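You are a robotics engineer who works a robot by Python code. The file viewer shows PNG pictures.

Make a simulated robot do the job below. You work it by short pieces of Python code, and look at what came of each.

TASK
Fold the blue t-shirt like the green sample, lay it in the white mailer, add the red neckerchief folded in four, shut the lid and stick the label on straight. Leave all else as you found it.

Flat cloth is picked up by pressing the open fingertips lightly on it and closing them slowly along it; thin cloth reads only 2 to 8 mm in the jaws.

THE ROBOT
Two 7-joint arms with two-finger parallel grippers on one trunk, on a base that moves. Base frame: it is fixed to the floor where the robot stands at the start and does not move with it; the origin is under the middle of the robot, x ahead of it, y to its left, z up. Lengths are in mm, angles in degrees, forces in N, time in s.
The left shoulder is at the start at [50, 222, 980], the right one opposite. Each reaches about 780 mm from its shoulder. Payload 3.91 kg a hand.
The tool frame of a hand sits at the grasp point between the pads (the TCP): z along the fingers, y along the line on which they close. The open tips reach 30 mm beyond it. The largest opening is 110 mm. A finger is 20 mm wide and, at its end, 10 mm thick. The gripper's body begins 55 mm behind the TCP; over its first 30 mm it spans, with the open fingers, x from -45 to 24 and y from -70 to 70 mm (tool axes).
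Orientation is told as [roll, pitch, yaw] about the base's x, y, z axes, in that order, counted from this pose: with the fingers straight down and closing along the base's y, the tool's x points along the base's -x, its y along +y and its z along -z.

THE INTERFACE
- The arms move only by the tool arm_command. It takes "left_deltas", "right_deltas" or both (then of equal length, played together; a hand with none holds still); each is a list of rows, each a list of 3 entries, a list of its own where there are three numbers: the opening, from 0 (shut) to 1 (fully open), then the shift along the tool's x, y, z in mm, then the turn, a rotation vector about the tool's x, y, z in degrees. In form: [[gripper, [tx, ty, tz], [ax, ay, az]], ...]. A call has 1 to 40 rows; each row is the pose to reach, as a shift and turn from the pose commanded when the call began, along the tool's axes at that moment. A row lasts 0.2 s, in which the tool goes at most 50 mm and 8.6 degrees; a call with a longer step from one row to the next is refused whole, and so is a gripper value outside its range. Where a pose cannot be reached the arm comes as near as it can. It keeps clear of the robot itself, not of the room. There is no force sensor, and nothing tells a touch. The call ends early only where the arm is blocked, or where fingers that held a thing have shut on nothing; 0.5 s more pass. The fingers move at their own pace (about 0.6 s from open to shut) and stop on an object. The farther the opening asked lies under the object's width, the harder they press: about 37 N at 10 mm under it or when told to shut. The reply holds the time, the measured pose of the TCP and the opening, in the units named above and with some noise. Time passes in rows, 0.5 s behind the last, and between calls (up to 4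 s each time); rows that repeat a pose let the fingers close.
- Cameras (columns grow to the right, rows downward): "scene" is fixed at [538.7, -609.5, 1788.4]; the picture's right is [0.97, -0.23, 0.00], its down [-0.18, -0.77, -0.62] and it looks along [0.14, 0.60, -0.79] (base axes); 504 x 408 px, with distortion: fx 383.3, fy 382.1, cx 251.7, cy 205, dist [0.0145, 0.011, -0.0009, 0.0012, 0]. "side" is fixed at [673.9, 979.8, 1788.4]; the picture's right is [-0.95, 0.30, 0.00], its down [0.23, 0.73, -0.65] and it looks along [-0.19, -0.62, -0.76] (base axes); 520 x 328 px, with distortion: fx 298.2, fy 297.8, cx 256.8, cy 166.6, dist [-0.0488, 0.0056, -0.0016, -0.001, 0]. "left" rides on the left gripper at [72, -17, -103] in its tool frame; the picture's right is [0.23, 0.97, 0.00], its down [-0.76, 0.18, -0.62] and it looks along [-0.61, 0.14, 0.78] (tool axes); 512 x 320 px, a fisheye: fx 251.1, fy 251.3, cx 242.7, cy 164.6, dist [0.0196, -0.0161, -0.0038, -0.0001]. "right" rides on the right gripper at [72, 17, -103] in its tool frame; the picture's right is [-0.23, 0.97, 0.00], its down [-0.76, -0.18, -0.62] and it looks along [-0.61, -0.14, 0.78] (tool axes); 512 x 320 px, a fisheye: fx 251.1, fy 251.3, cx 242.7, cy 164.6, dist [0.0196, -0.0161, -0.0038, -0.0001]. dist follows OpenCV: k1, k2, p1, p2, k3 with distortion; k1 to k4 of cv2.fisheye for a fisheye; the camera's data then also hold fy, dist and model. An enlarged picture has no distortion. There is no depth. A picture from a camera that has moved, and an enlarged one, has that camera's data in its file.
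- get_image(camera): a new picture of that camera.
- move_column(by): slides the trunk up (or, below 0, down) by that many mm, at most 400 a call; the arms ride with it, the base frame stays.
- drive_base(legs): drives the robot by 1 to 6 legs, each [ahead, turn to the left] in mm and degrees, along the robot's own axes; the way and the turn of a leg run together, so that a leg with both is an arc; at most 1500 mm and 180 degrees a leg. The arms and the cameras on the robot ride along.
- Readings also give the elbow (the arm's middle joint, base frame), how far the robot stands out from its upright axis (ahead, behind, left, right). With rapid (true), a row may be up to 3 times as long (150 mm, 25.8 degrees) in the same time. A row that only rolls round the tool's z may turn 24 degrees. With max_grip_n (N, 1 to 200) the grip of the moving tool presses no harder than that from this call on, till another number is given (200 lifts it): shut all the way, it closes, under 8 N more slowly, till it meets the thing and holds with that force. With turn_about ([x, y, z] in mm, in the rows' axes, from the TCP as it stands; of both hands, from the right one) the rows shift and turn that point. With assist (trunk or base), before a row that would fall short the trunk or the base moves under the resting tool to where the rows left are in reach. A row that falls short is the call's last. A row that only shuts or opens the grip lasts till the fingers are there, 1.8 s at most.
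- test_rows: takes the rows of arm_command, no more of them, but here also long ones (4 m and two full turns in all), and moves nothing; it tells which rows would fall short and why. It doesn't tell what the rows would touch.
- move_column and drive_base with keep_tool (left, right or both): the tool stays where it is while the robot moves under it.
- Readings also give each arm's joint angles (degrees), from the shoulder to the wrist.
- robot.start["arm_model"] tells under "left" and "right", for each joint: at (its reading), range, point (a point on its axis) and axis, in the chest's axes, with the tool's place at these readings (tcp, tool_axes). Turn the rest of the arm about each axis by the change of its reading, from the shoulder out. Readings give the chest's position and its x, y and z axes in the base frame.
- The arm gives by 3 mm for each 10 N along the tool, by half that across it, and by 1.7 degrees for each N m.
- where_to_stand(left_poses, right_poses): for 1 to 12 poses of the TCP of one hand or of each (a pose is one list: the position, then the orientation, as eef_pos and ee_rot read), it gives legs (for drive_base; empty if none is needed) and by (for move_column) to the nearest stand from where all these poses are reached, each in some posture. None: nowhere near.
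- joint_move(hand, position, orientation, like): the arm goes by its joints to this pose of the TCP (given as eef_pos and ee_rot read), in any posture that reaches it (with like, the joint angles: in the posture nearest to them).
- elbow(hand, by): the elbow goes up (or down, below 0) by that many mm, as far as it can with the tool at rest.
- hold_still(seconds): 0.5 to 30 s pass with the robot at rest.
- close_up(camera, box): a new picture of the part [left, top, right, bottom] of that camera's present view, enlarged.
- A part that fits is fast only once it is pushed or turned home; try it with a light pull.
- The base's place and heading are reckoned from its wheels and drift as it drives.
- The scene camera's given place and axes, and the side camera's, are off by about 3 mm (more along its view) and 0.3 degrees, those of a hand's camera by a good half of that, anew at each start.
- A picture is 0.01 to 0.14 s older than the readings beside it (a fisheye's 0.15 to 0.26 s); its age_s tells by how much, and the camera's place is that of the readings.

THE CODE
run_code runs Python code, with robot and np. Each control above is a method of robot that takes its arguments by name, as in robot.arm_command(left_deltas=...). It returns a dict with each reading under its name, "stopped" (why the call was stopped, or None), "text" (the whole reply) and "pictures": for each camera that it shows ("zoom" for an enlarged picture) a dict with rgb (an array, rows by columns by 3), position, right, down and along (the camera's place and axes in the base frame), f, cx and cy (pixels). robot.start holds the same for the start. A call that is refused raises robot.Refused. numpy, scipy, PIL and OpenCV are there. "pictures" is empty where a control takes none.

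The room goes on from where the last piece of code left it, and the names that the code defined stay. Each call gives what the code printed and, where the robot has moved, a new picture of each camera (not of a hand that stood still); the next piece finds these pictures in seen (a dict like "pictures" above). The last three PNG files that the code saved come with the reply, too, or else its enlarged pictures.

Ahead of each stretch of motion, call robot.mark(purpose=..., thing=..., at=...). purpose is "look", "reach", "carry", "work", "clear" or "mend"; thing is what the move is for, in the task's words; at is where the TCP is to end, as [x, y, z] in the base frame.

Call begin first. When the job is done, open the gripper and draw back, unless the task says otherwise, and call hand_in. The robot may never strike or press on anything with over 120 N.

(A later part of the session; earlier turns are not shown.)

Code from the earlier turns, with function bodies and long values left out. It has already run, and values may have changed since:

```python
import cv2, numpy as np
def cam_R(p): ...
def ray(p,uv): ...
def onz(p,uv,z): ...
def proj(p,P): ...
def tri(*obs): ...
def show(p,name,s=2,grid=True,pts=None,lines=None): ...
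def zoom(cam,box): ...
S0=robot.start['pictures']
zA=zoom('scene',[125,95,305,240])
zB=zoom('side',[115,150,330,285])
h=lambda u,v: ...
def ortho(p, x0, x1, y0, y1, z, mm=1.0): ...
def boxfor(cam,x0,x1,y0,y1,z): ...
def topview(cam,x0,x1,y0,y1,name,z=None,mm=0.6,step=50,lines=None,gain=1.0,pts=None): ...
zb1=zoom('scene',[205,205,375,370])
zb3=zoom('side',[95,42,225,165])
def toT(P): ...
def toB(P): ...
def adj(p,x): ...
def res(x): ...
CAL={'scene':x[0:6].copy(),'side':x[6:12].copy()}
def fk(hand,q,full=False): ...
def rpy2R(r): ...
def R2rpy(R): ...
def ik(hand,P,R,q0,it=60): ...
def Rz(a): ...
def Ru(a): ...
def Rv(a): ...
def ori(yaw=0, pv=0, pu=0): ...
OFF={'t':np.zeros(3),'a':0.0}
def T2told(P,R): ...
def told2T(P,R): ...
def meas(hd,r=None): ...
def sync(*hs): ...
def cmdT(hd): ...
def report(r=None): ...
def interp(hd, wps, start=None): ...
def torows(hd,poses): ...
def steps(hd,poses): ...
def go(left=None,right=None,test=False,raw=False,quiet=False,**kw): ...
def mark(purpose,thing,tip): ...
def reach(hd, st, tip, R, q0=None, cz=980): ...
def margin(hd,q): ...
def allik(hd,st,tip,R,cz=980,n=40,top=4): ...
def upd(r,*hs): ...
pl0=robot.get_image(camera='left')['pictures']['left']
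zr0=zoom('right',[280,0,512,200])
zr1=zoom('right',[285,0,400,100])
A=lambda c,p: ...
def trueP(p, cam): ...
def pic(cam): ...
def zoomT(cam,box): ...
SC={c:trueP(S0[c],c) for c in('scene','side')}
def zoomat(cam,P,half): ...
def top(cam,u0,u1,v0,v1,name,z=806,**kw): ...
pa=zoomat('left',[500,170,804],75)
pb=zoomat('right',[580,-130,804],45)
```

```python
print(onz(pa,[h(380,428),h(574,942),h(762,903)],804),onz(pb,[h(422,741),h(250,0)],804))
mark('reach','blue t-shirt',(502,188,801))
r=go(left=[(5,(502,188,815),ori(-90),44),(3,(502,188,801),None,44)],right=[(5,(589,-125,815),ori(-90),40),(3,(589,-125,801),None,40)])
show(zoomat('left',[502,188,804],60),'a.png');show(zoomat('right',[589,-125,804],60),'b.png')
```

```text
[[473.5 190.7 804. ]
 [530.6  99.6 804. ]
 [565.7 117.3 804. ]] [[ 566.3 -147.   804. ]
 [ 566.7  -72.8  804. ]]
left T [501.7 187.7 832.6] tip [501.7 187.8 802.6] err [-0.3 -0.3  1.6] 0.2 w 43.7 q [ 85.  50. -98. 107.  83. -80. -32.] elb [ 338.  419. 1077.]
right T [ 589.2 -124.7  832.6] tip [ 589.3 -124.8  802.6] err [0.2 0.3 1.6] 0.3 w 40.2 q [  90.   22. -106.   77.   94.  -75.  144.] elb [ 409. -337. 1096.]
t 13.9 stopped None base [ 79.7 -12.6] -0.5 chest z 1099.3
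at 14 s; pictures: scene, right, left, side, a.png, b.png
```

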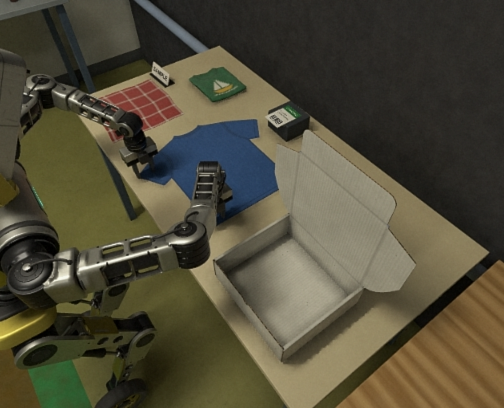

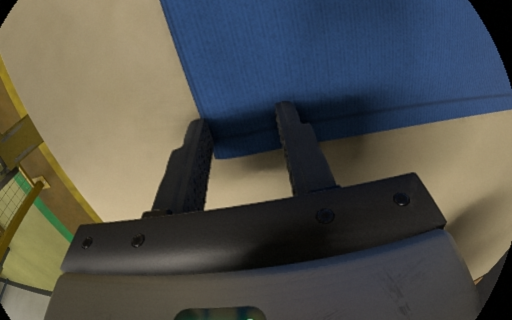

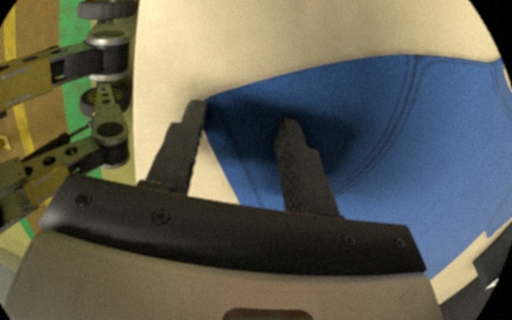

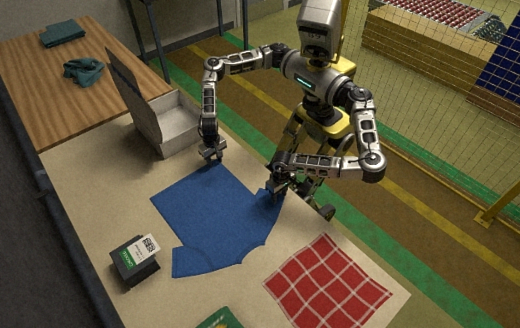

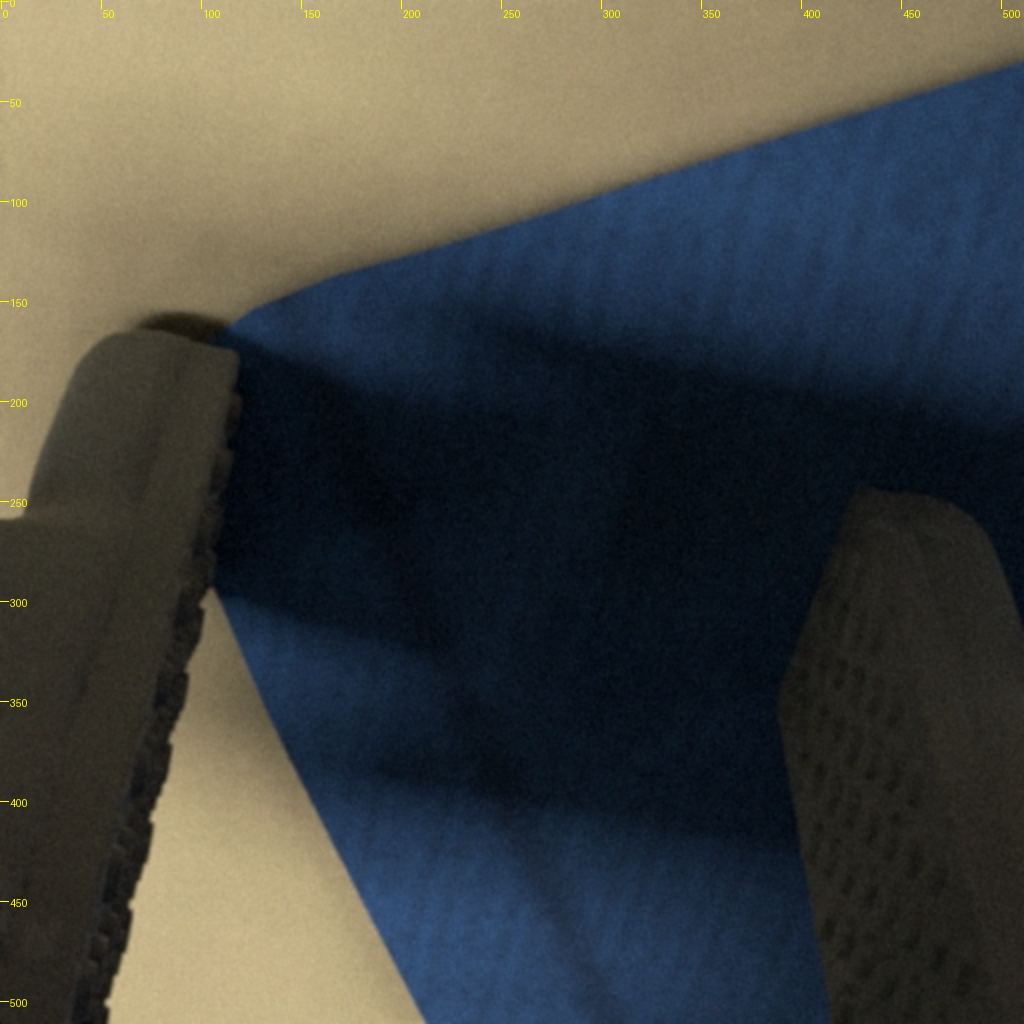

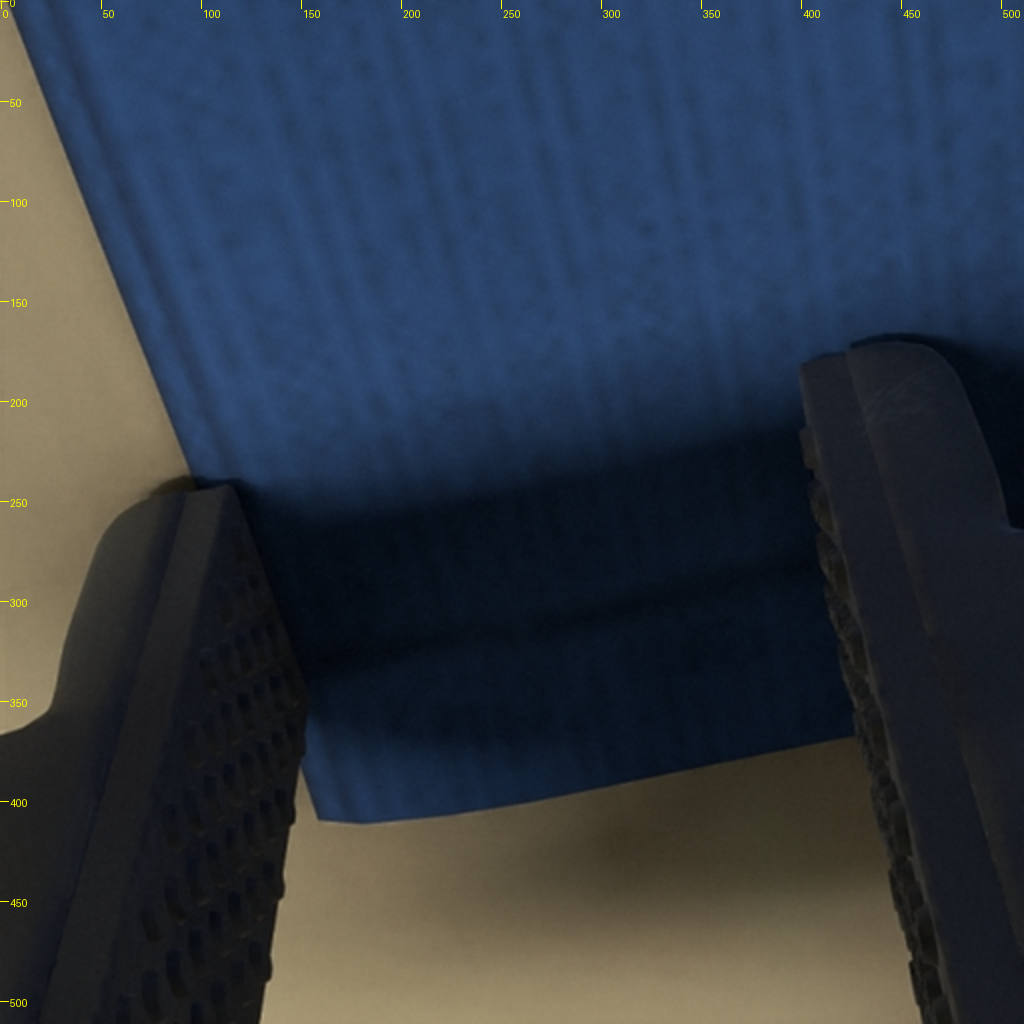

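```python
mark('work','blue t-shirt',(502,188,801))
r=go(left=[(7,None,None,0)],right=[(7,None,None,0)])
def gshow(p,name,g=1.0,s=2,**kw):
    q=dict(p);q['rgb']=(255*(np.asarray(p['rgb'])/255.)**(1/g)).astype(np.uint8);show(q,name,s=s,**kw)
gshow(zoomat('left',[502,188,810],60),'a.png',1.6);gshow(zoomat('right',[589,-125,810],60),'b.png',1.6)
```

```text
left T [502.6 187.7 832.7] tip [502.6 187.6 802.7] err [ 0.6 -0.3  1.7] 0.1 w 3.4 q [ 86.  50. -99. 107.  84. -79. -32.] elb [ 339.  419. 1080.]
right T [ 589.4 -124.6  832.6] tip [ 589.3 -124.6  802.6] err [0.4 0.4 1.6] 0.2 w 3.5 q [  90.   22. -105.   77.   94.  -75.  144.] elb [ 409. -337. 1095.]
t 31.5 stopped None base [ 79.7 -12.6] -0.5 chest z 1099.4
at 31 s; pictures: scene, right, left, side, a.png, b.png
```

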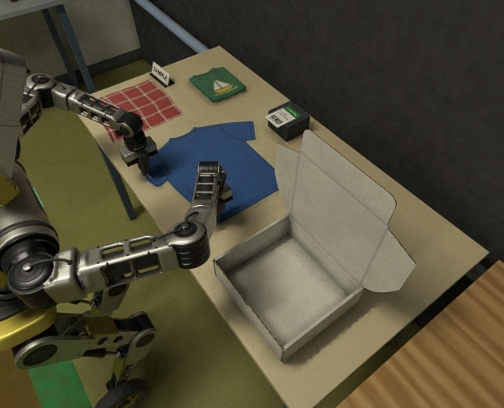

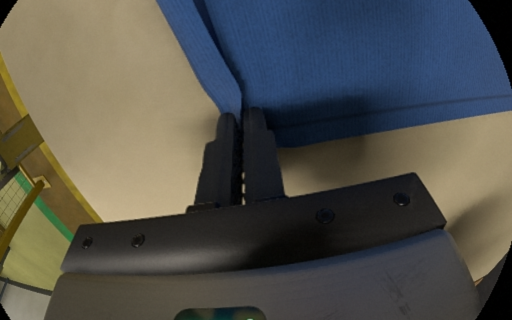

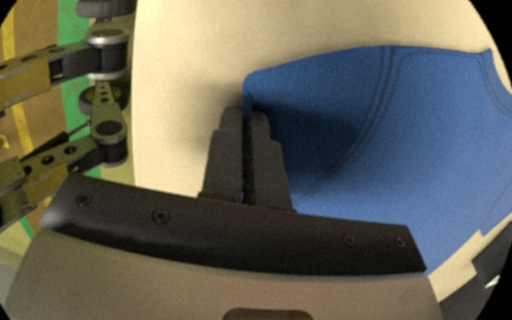

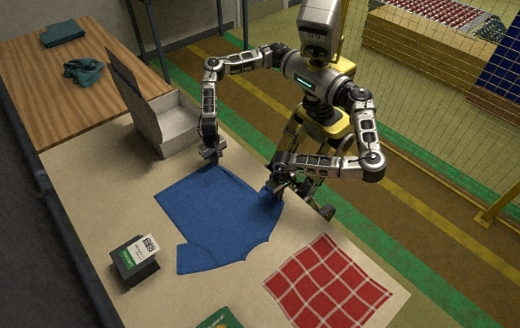

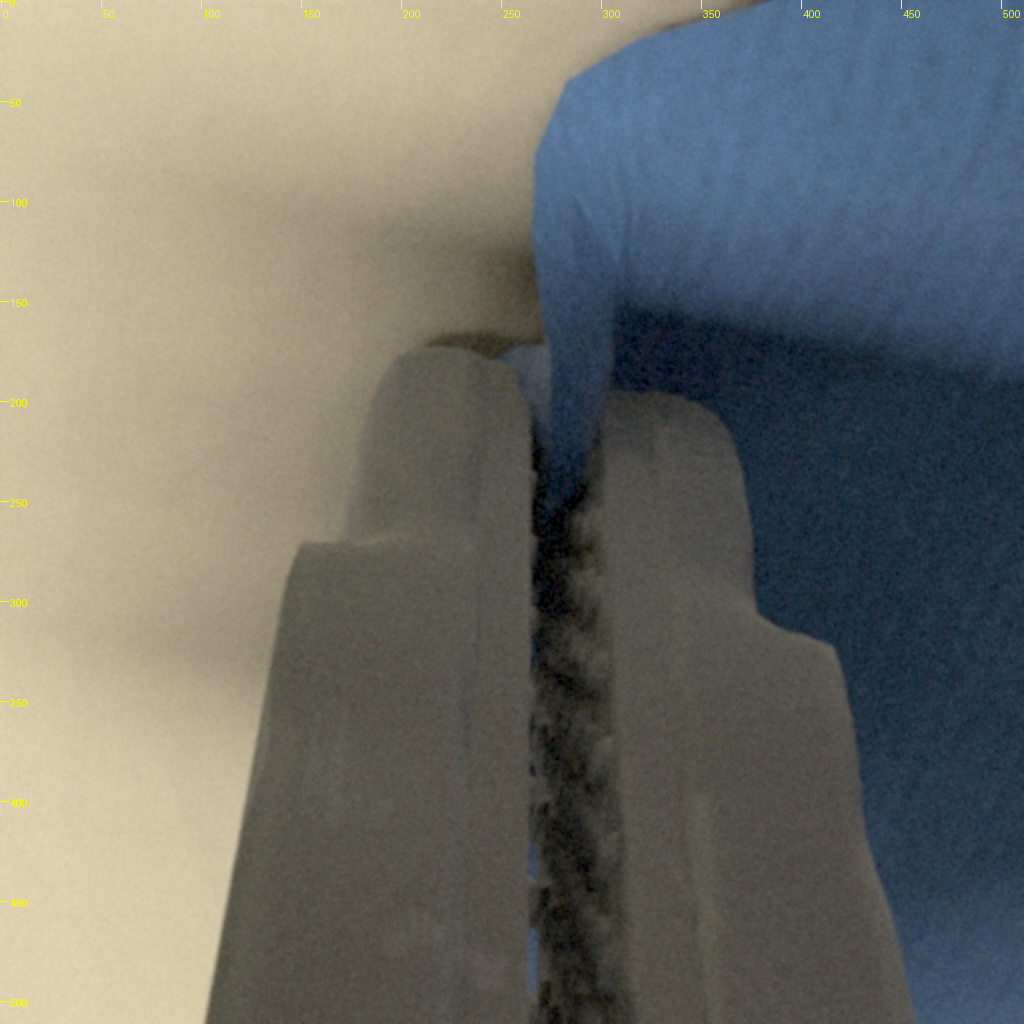

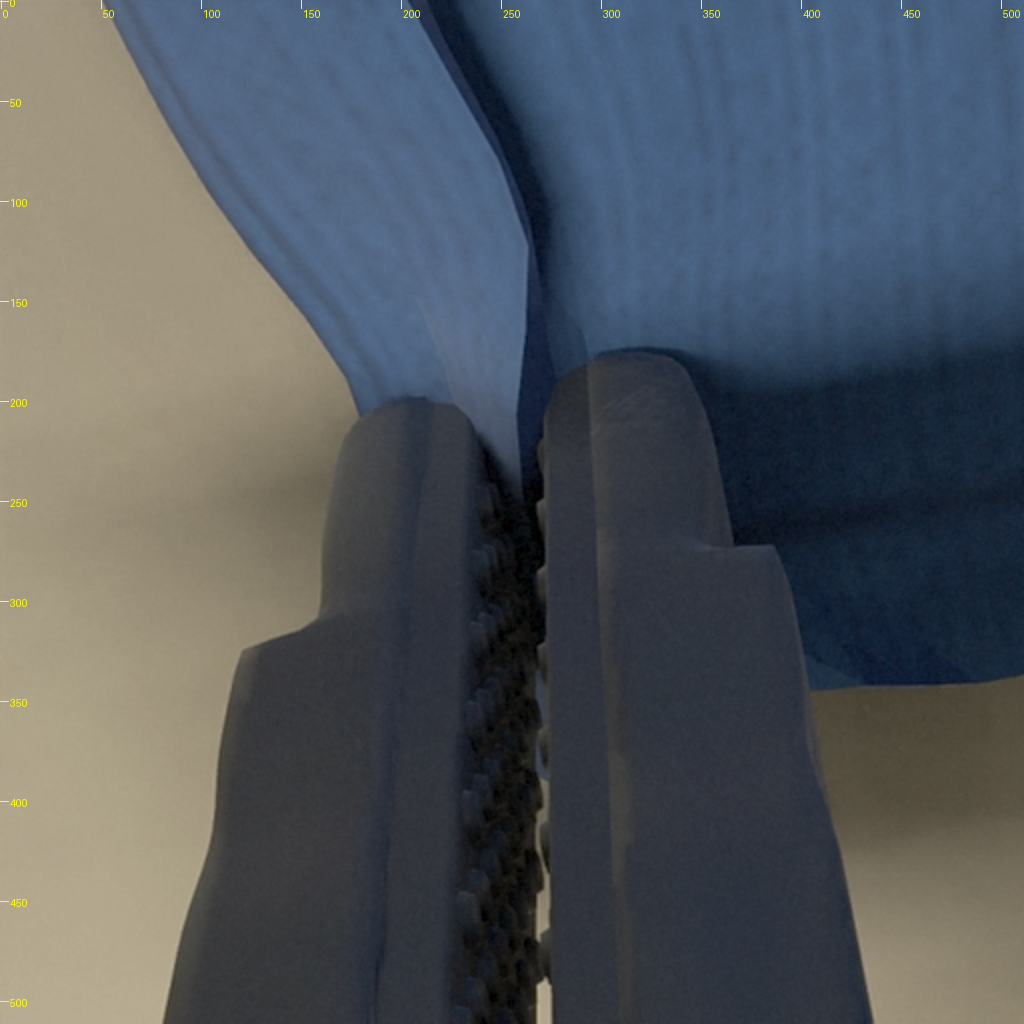

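```python
mark('work','blue t-shirt',(385,188,850))
L=[(2,(498,188,815),None,0),(7,(382,188,850),None,0)];Rr=[(2,(585,-125,809),None,0),(7,(462,-125,815),None,0)]
go(left=L,right=Rr,test=True)
r=go(left=L,right=Rr)
top('side',350,1000,-250,400,'a.png',z=805,mm=0.7);top('scene',350,1000,-250,400,'b.png',z=805,mm=0.7)
```

```text
{'left': (np.float64(26.8), np.float64(0.0)), 'right': (np.float64(28.2), np.float64(0.0))} 9
every row is in reach
left T [382.4 188.  880.6] tip [382.4 188.  850.6] err [0.4 0.  0.6] 0.1 w 3.4 q [ 90.  62. -98. 136.  85. -85. -15.] elb [ 287.  460. 1098.]
right T [ 462.1 -125.6  845.3] tip [ 462.1 -125.6  815.3] err [ 0.1 -0.6  0.3] 0.2 w 3.5 q [  95.   34. -108.  112.   88.  -74.  168.] elb [ 383. -391. 1115.]
t 33.7 stopped None base [ 79.7 -12.6] -0.5 chest z 1100.0
at 34 s; pictures: scene, right, left, side, a.png, b.png
```

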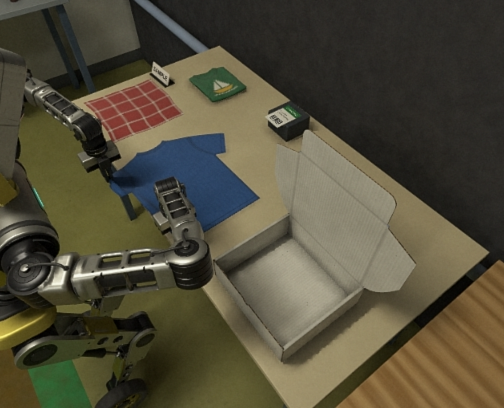

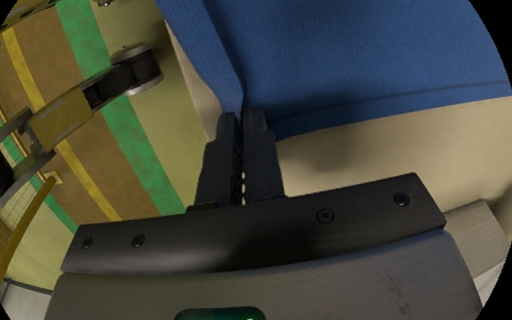

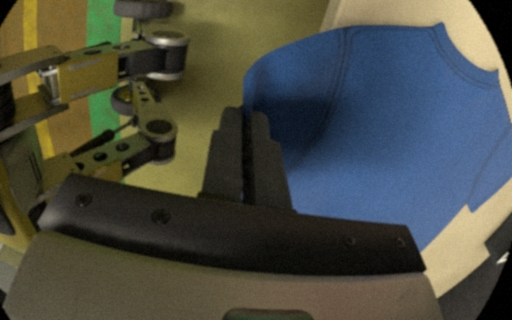

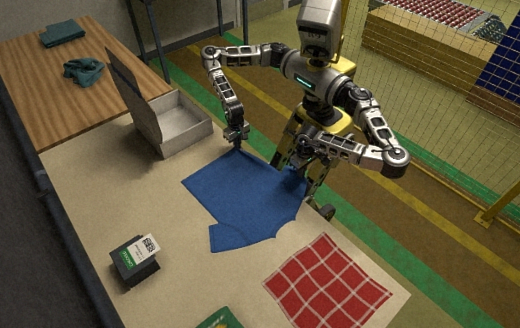

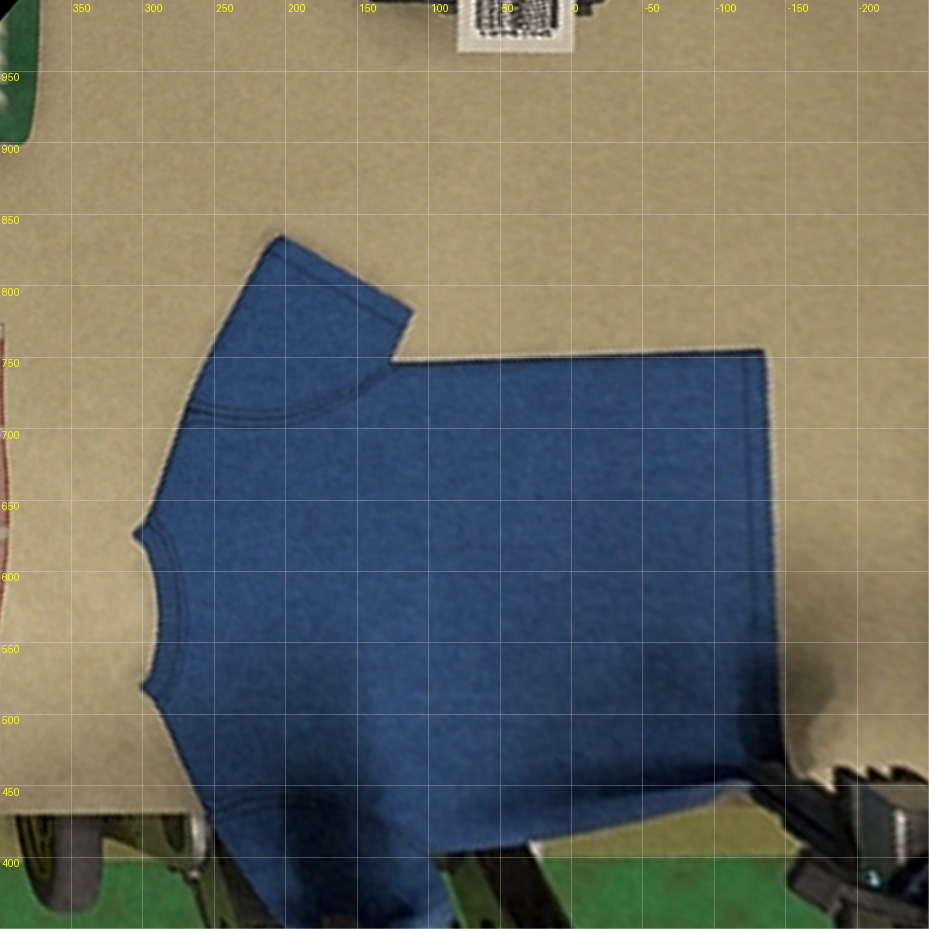

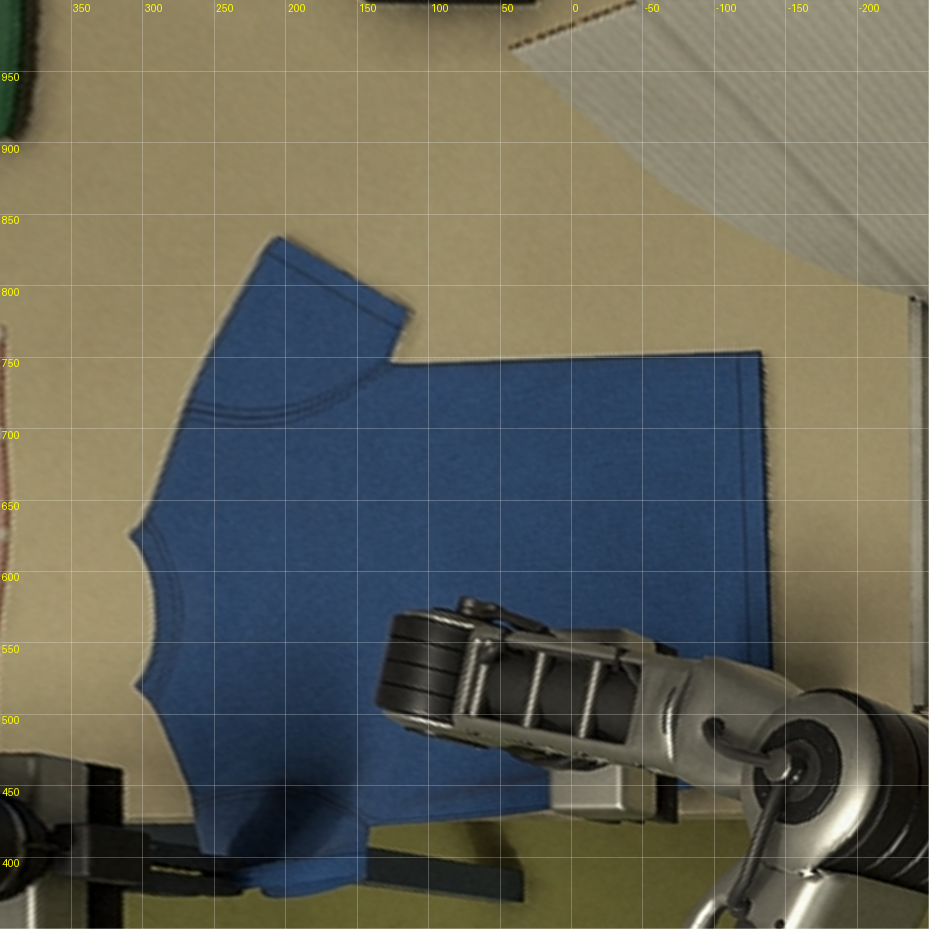

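```python
mark('work','blue t-shirt',(594,190,822))
L=[(3,(438,188,895),ori(-90,0),0),(3,(500,189,906),ori(-90,-7),0),(3,(560,190,876),ori(-90,-14),0),(4,(595,191,822),ori(-90,-20),0)]
Rr=[(3,(479,-125,831),ori(-90,-5),0),(3,(498,-124,837),ori(-90,-15),0),(3,(516,-123,832),ori(-90,-25),0),(4,(527,-123,821),ori(-90,-32),0)]
go(left=L,right=Rr,test=True)
r=go(left=L,right=Rr)
top('side',400,900,-200,350,'a.png',z=808,mm=0.6,gain=1.4);top('scene',400,900,-200,350,'b.png',z=808,mm=0.6,gain=1.4)
```

```text
{'left': (np.float64(26.6), np.float64(2.3)), 'right': (np.float64(9.1), np.float64(3.3))} 13
every row is in reach
left T [605.3 190.9 850.1] tip [595.1 191.  821.9] err [-0.  -0.1 -0.1] 0.4 w 3.4 q [ 85.  24. -95.  52. 100. -99. -62.] elb [ 410.  308. 1072.]
right T [ 542.5 -123.2  846.7] tip [ 526.6 -123.1  821.2] err [-0.4 -0.2  0.3] 0.1 w 3.4 q [  86.   14. -103.   56.  115. -101.  131.] elb [ 419. -294. 1074.]
t 37.2 stopped None base [ 79.7 -12.6] -0.5 chest z 1099.7
at 37 s; pictures: scene, right, left, side, a.png, b.png
```

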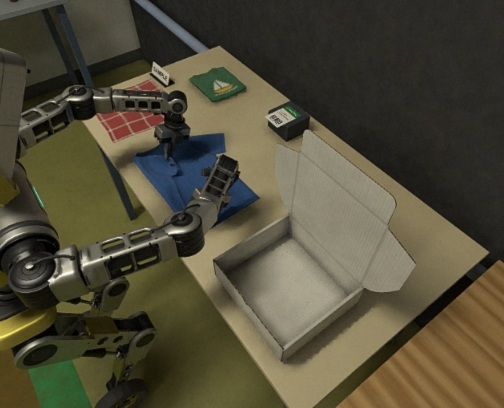

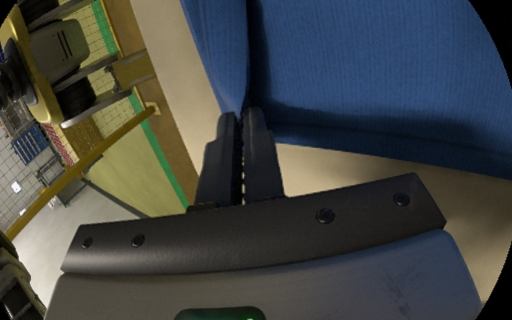

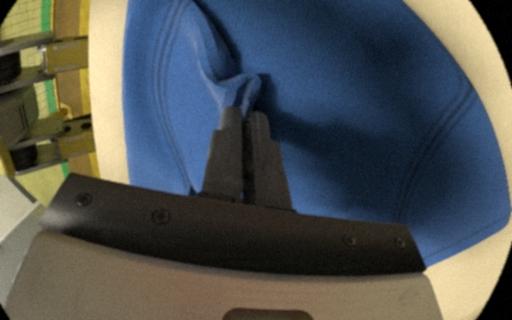

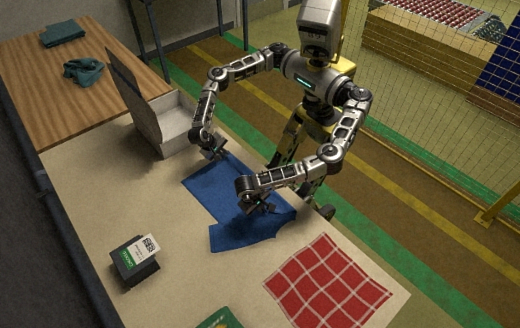

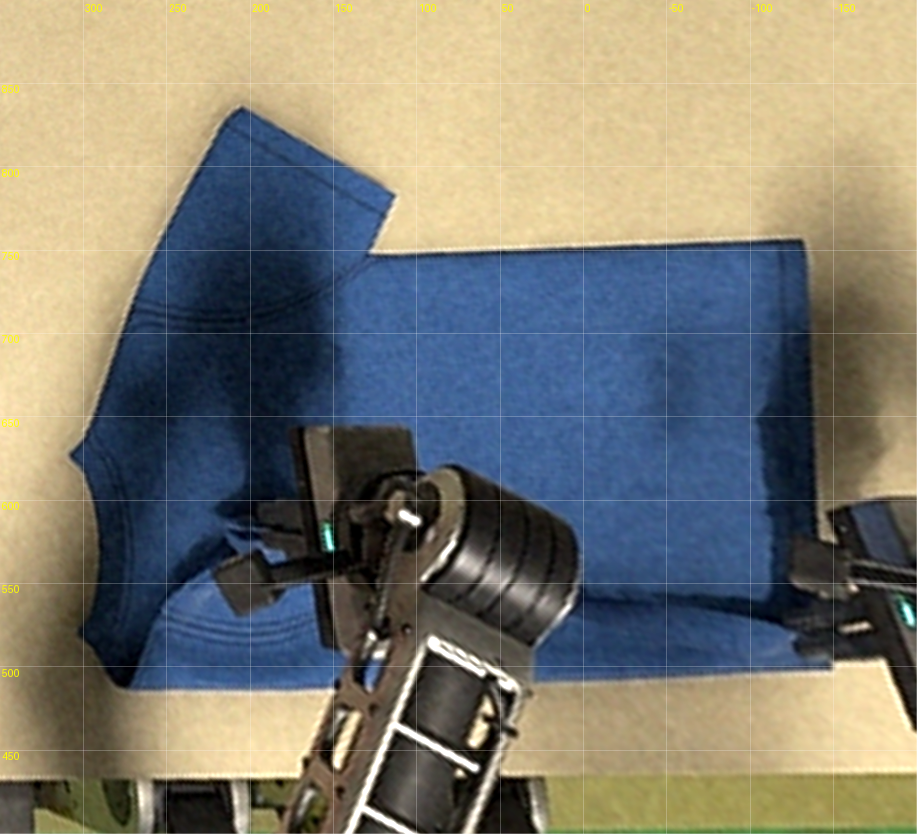

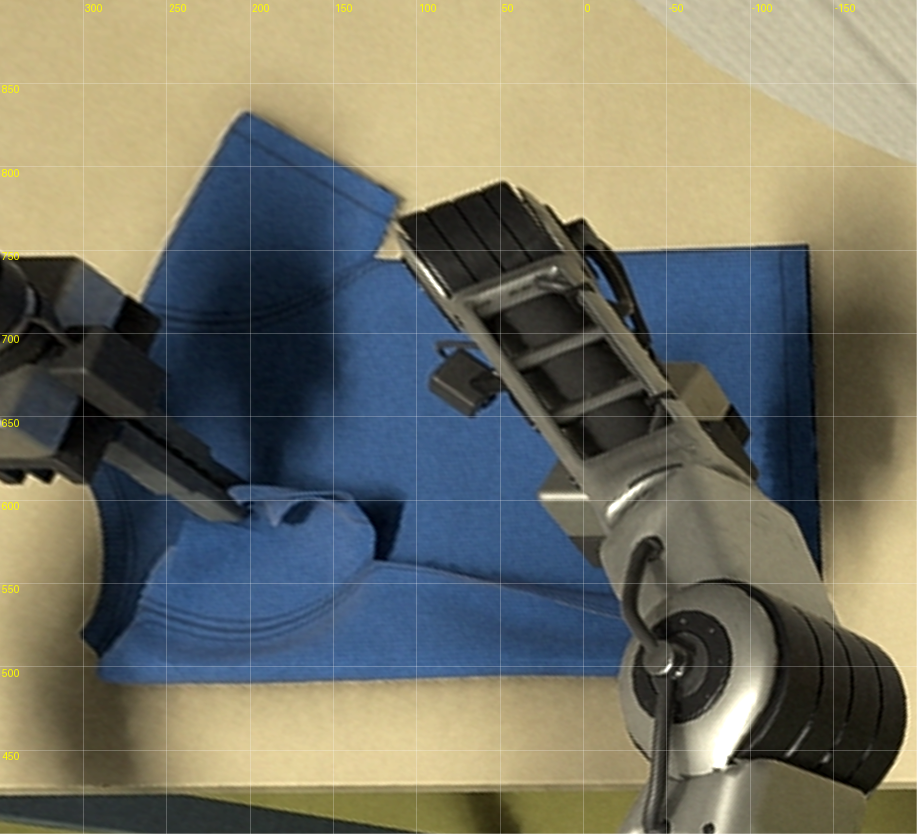

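```python
mark('clear','blue t-shirt',(600,191,826))
r=go(left=[(3,(602,191,826),None,46)],right=[(3,(534,-123,827),None,44)])
gshow(zoomat('left',[600,191,815],90),'a.png',1.5);gshow(zoomat('right',[530,-123,815],90),'b.png',1.5)
top('scene',450,700,50,350,'c.png',z=812,mm=0.35,gain=1.4)
```

```text
left T [612.7 191.2 854.1] tip [602.5 191.1 825.9] err [ 0.5  0.2 -0.1] 0.2 w 46.2 q [  85.   22.  -95.   48.  100. -100.  -64.] elb [ 412.  299. 1073.]
right T [ 550.2 -123.3  852.6] tip [ 534.3 -123.2  827.1] err [ 0.3 -0.3  0.2] 0.2 w 44.3 q [  86.   13. -102.   53.  115. -102.  129.] elb [ 421. -288. 1076.]
t 38.5 stopped None base [ 79.7 -12.6] -0.5 chest z 1099.6
at 39 s; pictures: scene, right, left, side, a.png, b.png, c.png
```

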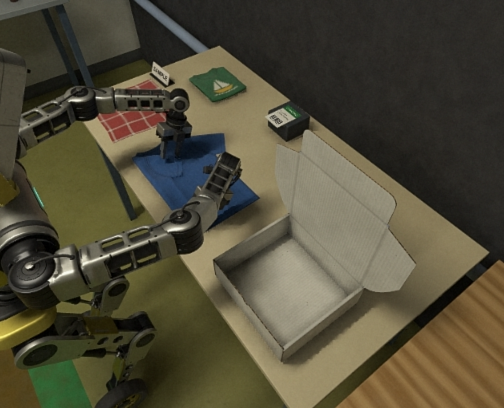

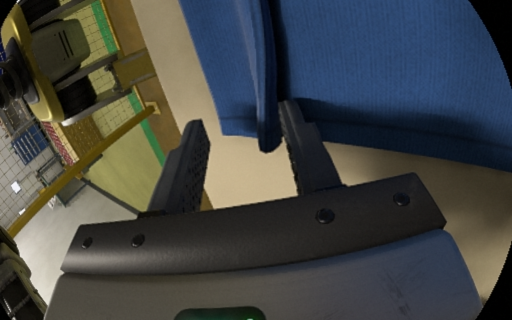

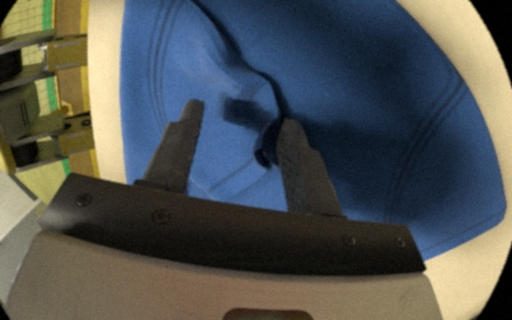

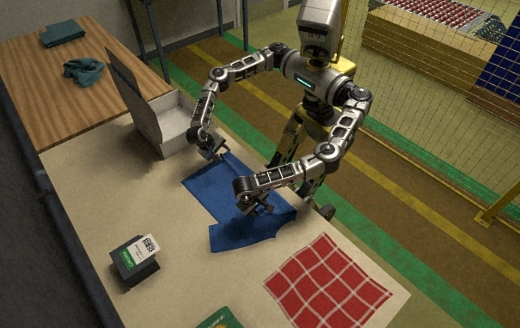

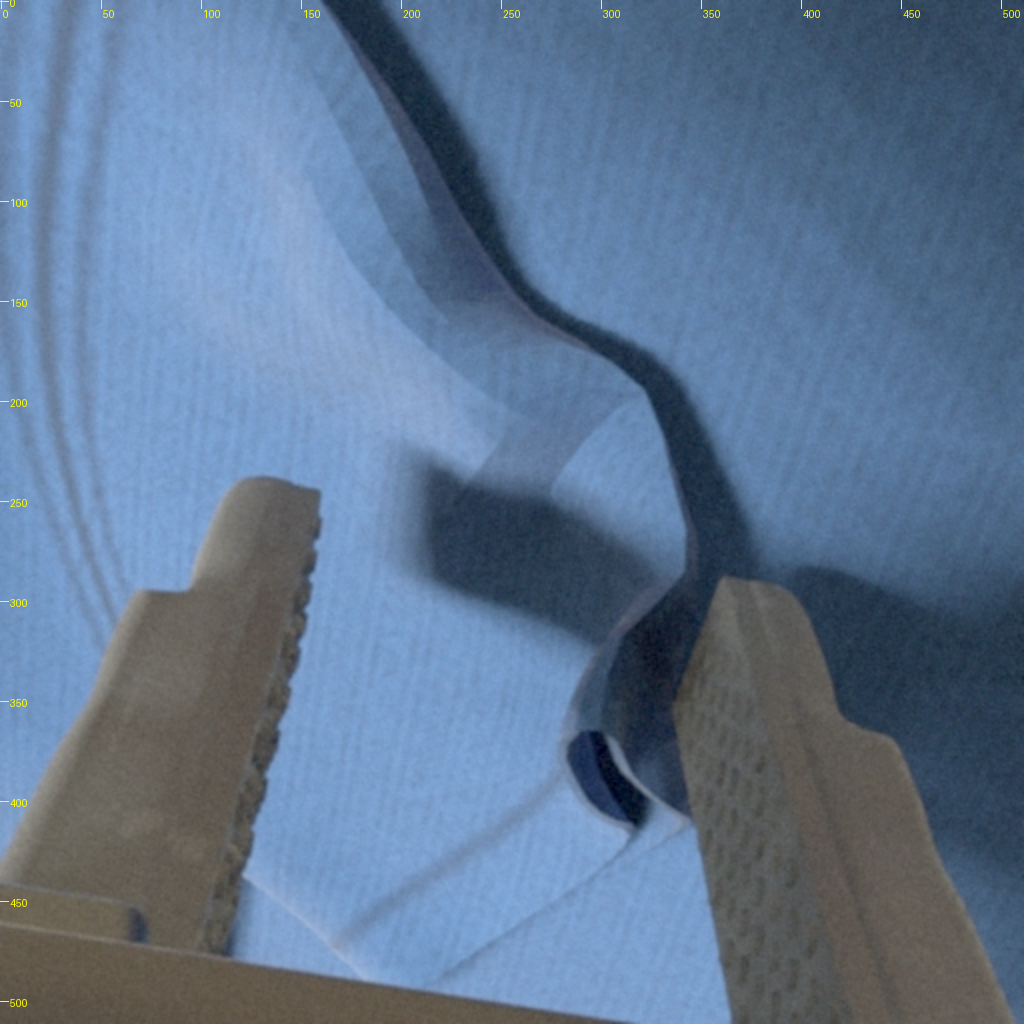

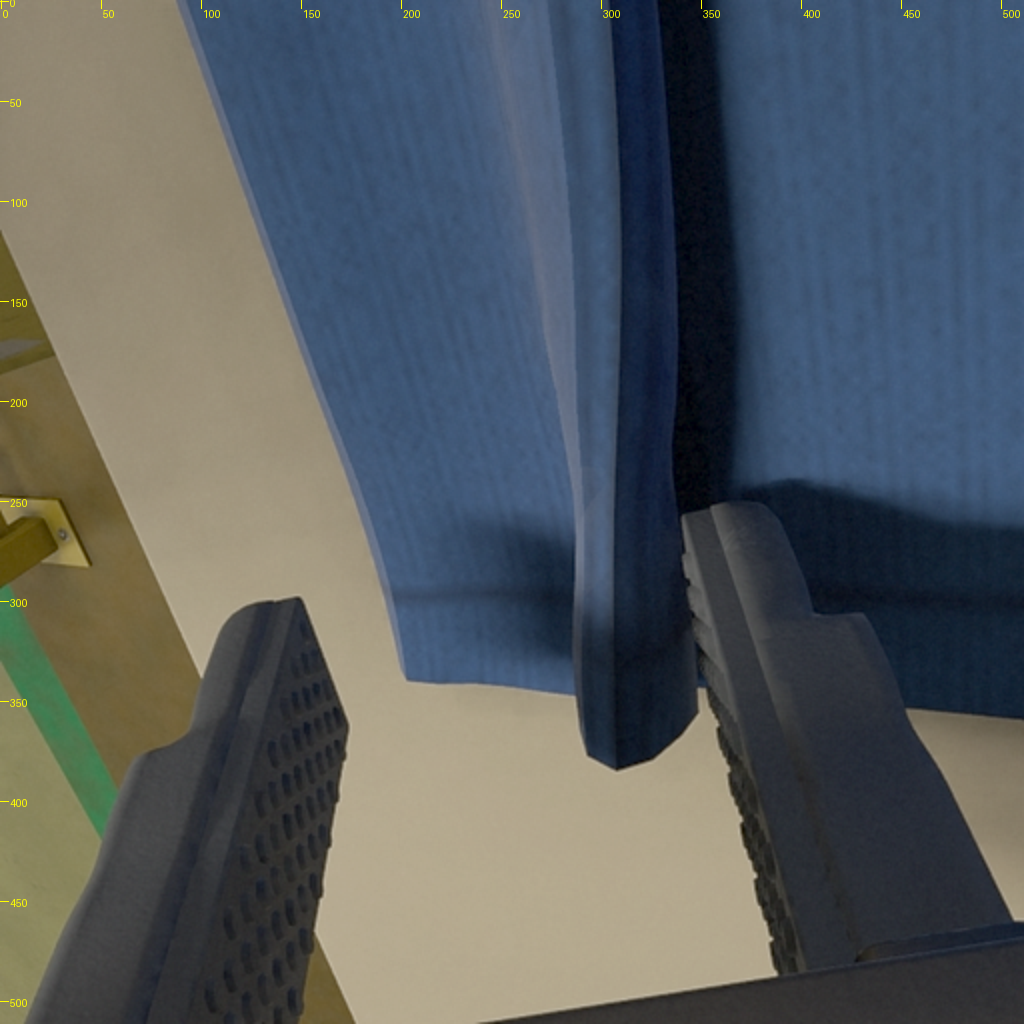

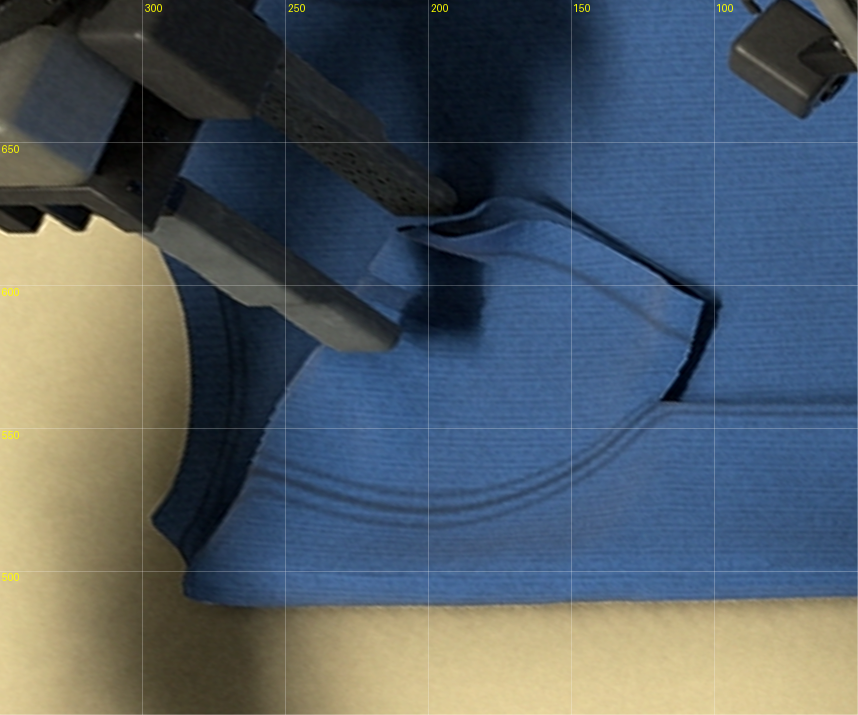

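```python
mark('clear','blue t-shirt',(645,200,900))
r=go(left=[(2,(622,193,836),ori(-90,-15),46),(4,(645,200,890),ori(-90,0),44)],right=[(2,(556,-121,838),ori(-90,-22),44),(4,(572,-114,890),ori(-90,0),40)])
top('scene',400,900,-200,350,'a.png',z=808,mm=0.6,gain=1.4)
w1=zoomat('side',[200,-12,700],60);w2=zoomat('scene',[250,-12,650],90)
L=[[[u,-150,z],[u,130,z]] for u in(272,) for z in(770,802)]+[[[272,-12,600],[272,-12,900]],[[80,-12,400],[80,-12,1100]]]
show(w1,'b.png',lines=L);show(w2,'c.png',lines=L)
```

```text
left T [644.3 200.1 919.9] tip [644.4 200.  889.9] err [-0.7  0.1 -0.1] 0.2 w 43.4 q [ 93.  32. -94.  66.  93. -88. -56.] elb [ 394.  345. 1116.]
right T [ 571.6 -114.4  920.1] tip [ 571.6 -114.3  890.1] err [-0.4 -0.4  0.1] 0.1 w 41.3 q [ 100.   24. -104.   84.  100.  -82.  148.] elb [ 402. -345. 1148.]
t 40.4 stopped None base [ 79.7 -12.6] -0.5 chest z 1104.2
at 40 s; pictures: scene, right, left, side, a.png, b.png, c.png
```

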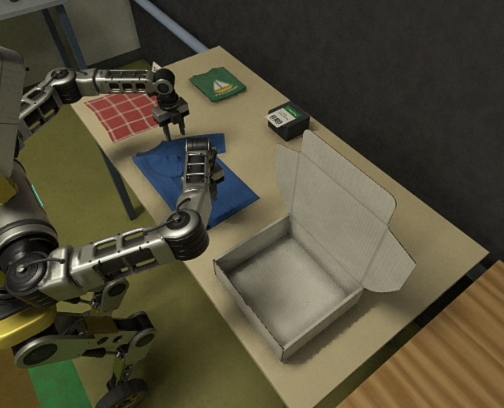

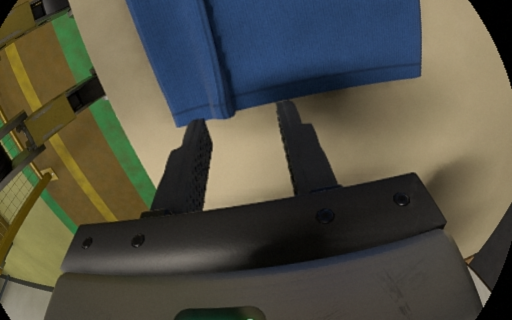

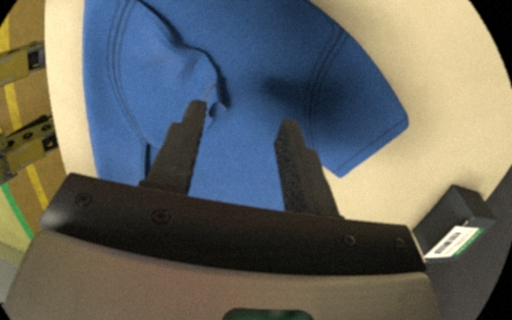

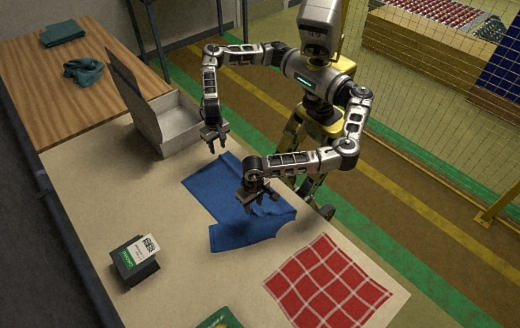

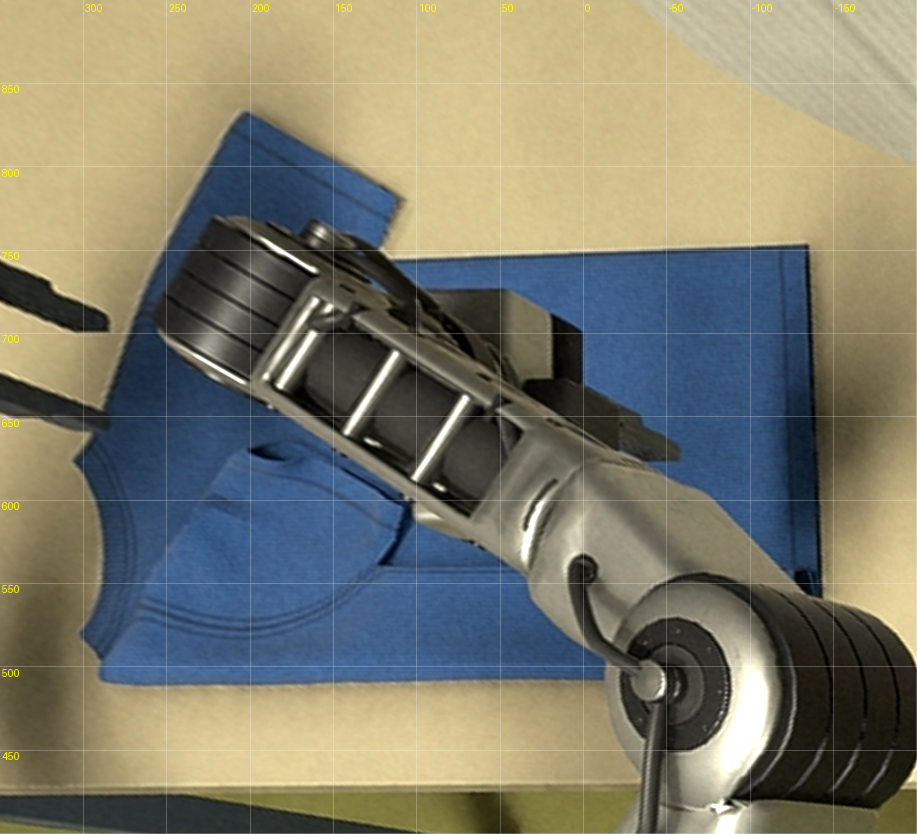

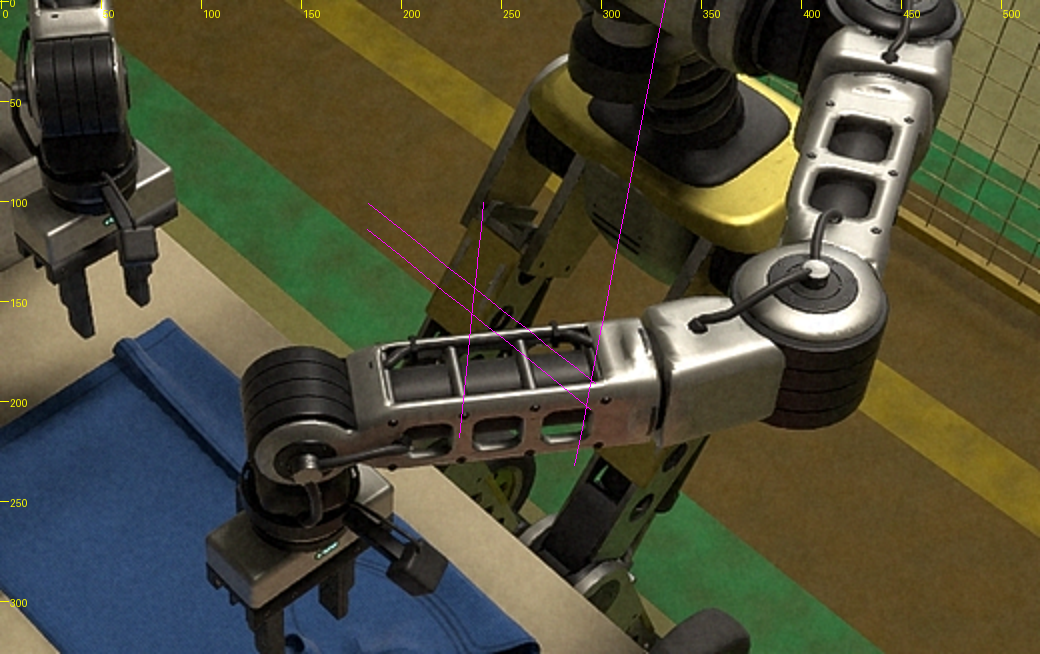

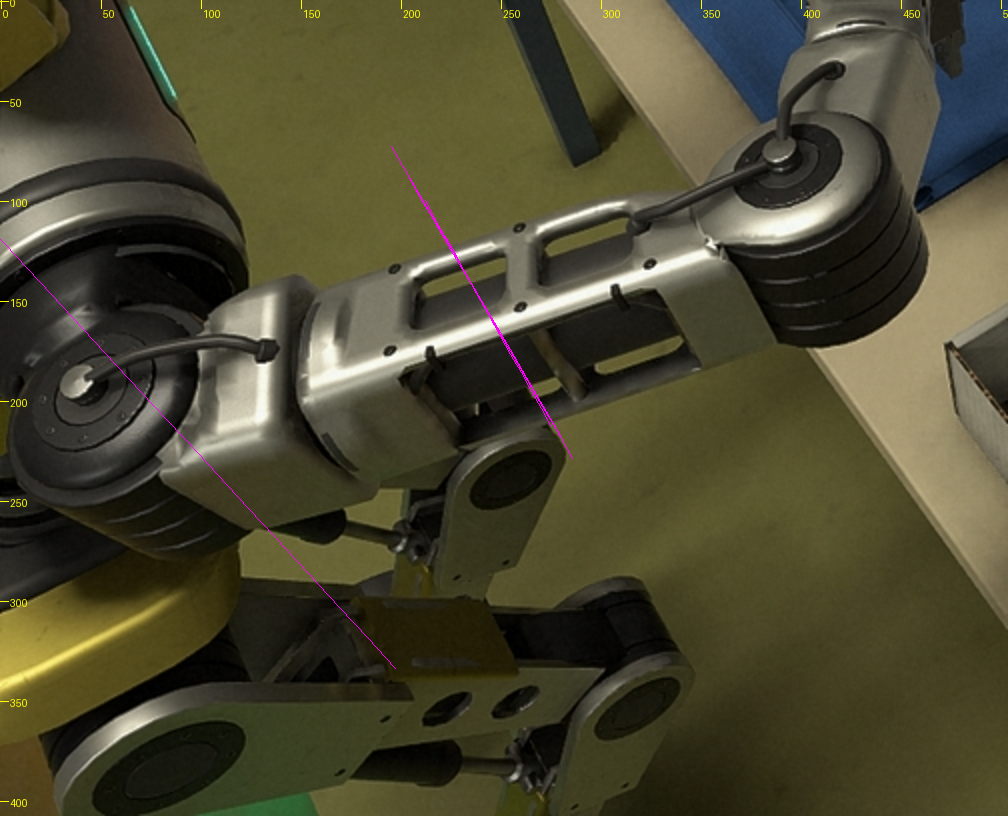

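```python
gshow(zoomat('right',[550,-110,810],70),'a.png',1.5)
mark('reach','blue t-shirt',(804,200,890))
upd(robot.drive_base(legs=[[160,0]]));report()
top('left',620,900,50,330,'b.png',z=804,mm=0.4,step=20,gain=1.3);top('right',480,800,-200,0,'c.png',z=804,mm=0.4,step=20,gain=1.5)
```

```text
left T [803.7 201.4 920. ] tip [803.8 201.3 890. ] err [0. 0. 0.] 0.0 w 43.4 q [ 93.  32. -94.  66.  93. -88. -56.] elb [ 552.  345. 1116.]
right T [ 731.7 -113.2  919.8] tip [ 731.6 -113.2  889.8] err [0. 0. 0.] 0.0 w 41.3 q [ 100.   24. -104.   84.  100.  -82.  147.] elb [ 563. -345. 1148.]
t 42.1 stopped None base [237.9 -16.9] -0.4 chest z 1104.0
at 42 s; pictures: scene, right, left, side, a.png, b.png, c.png
```

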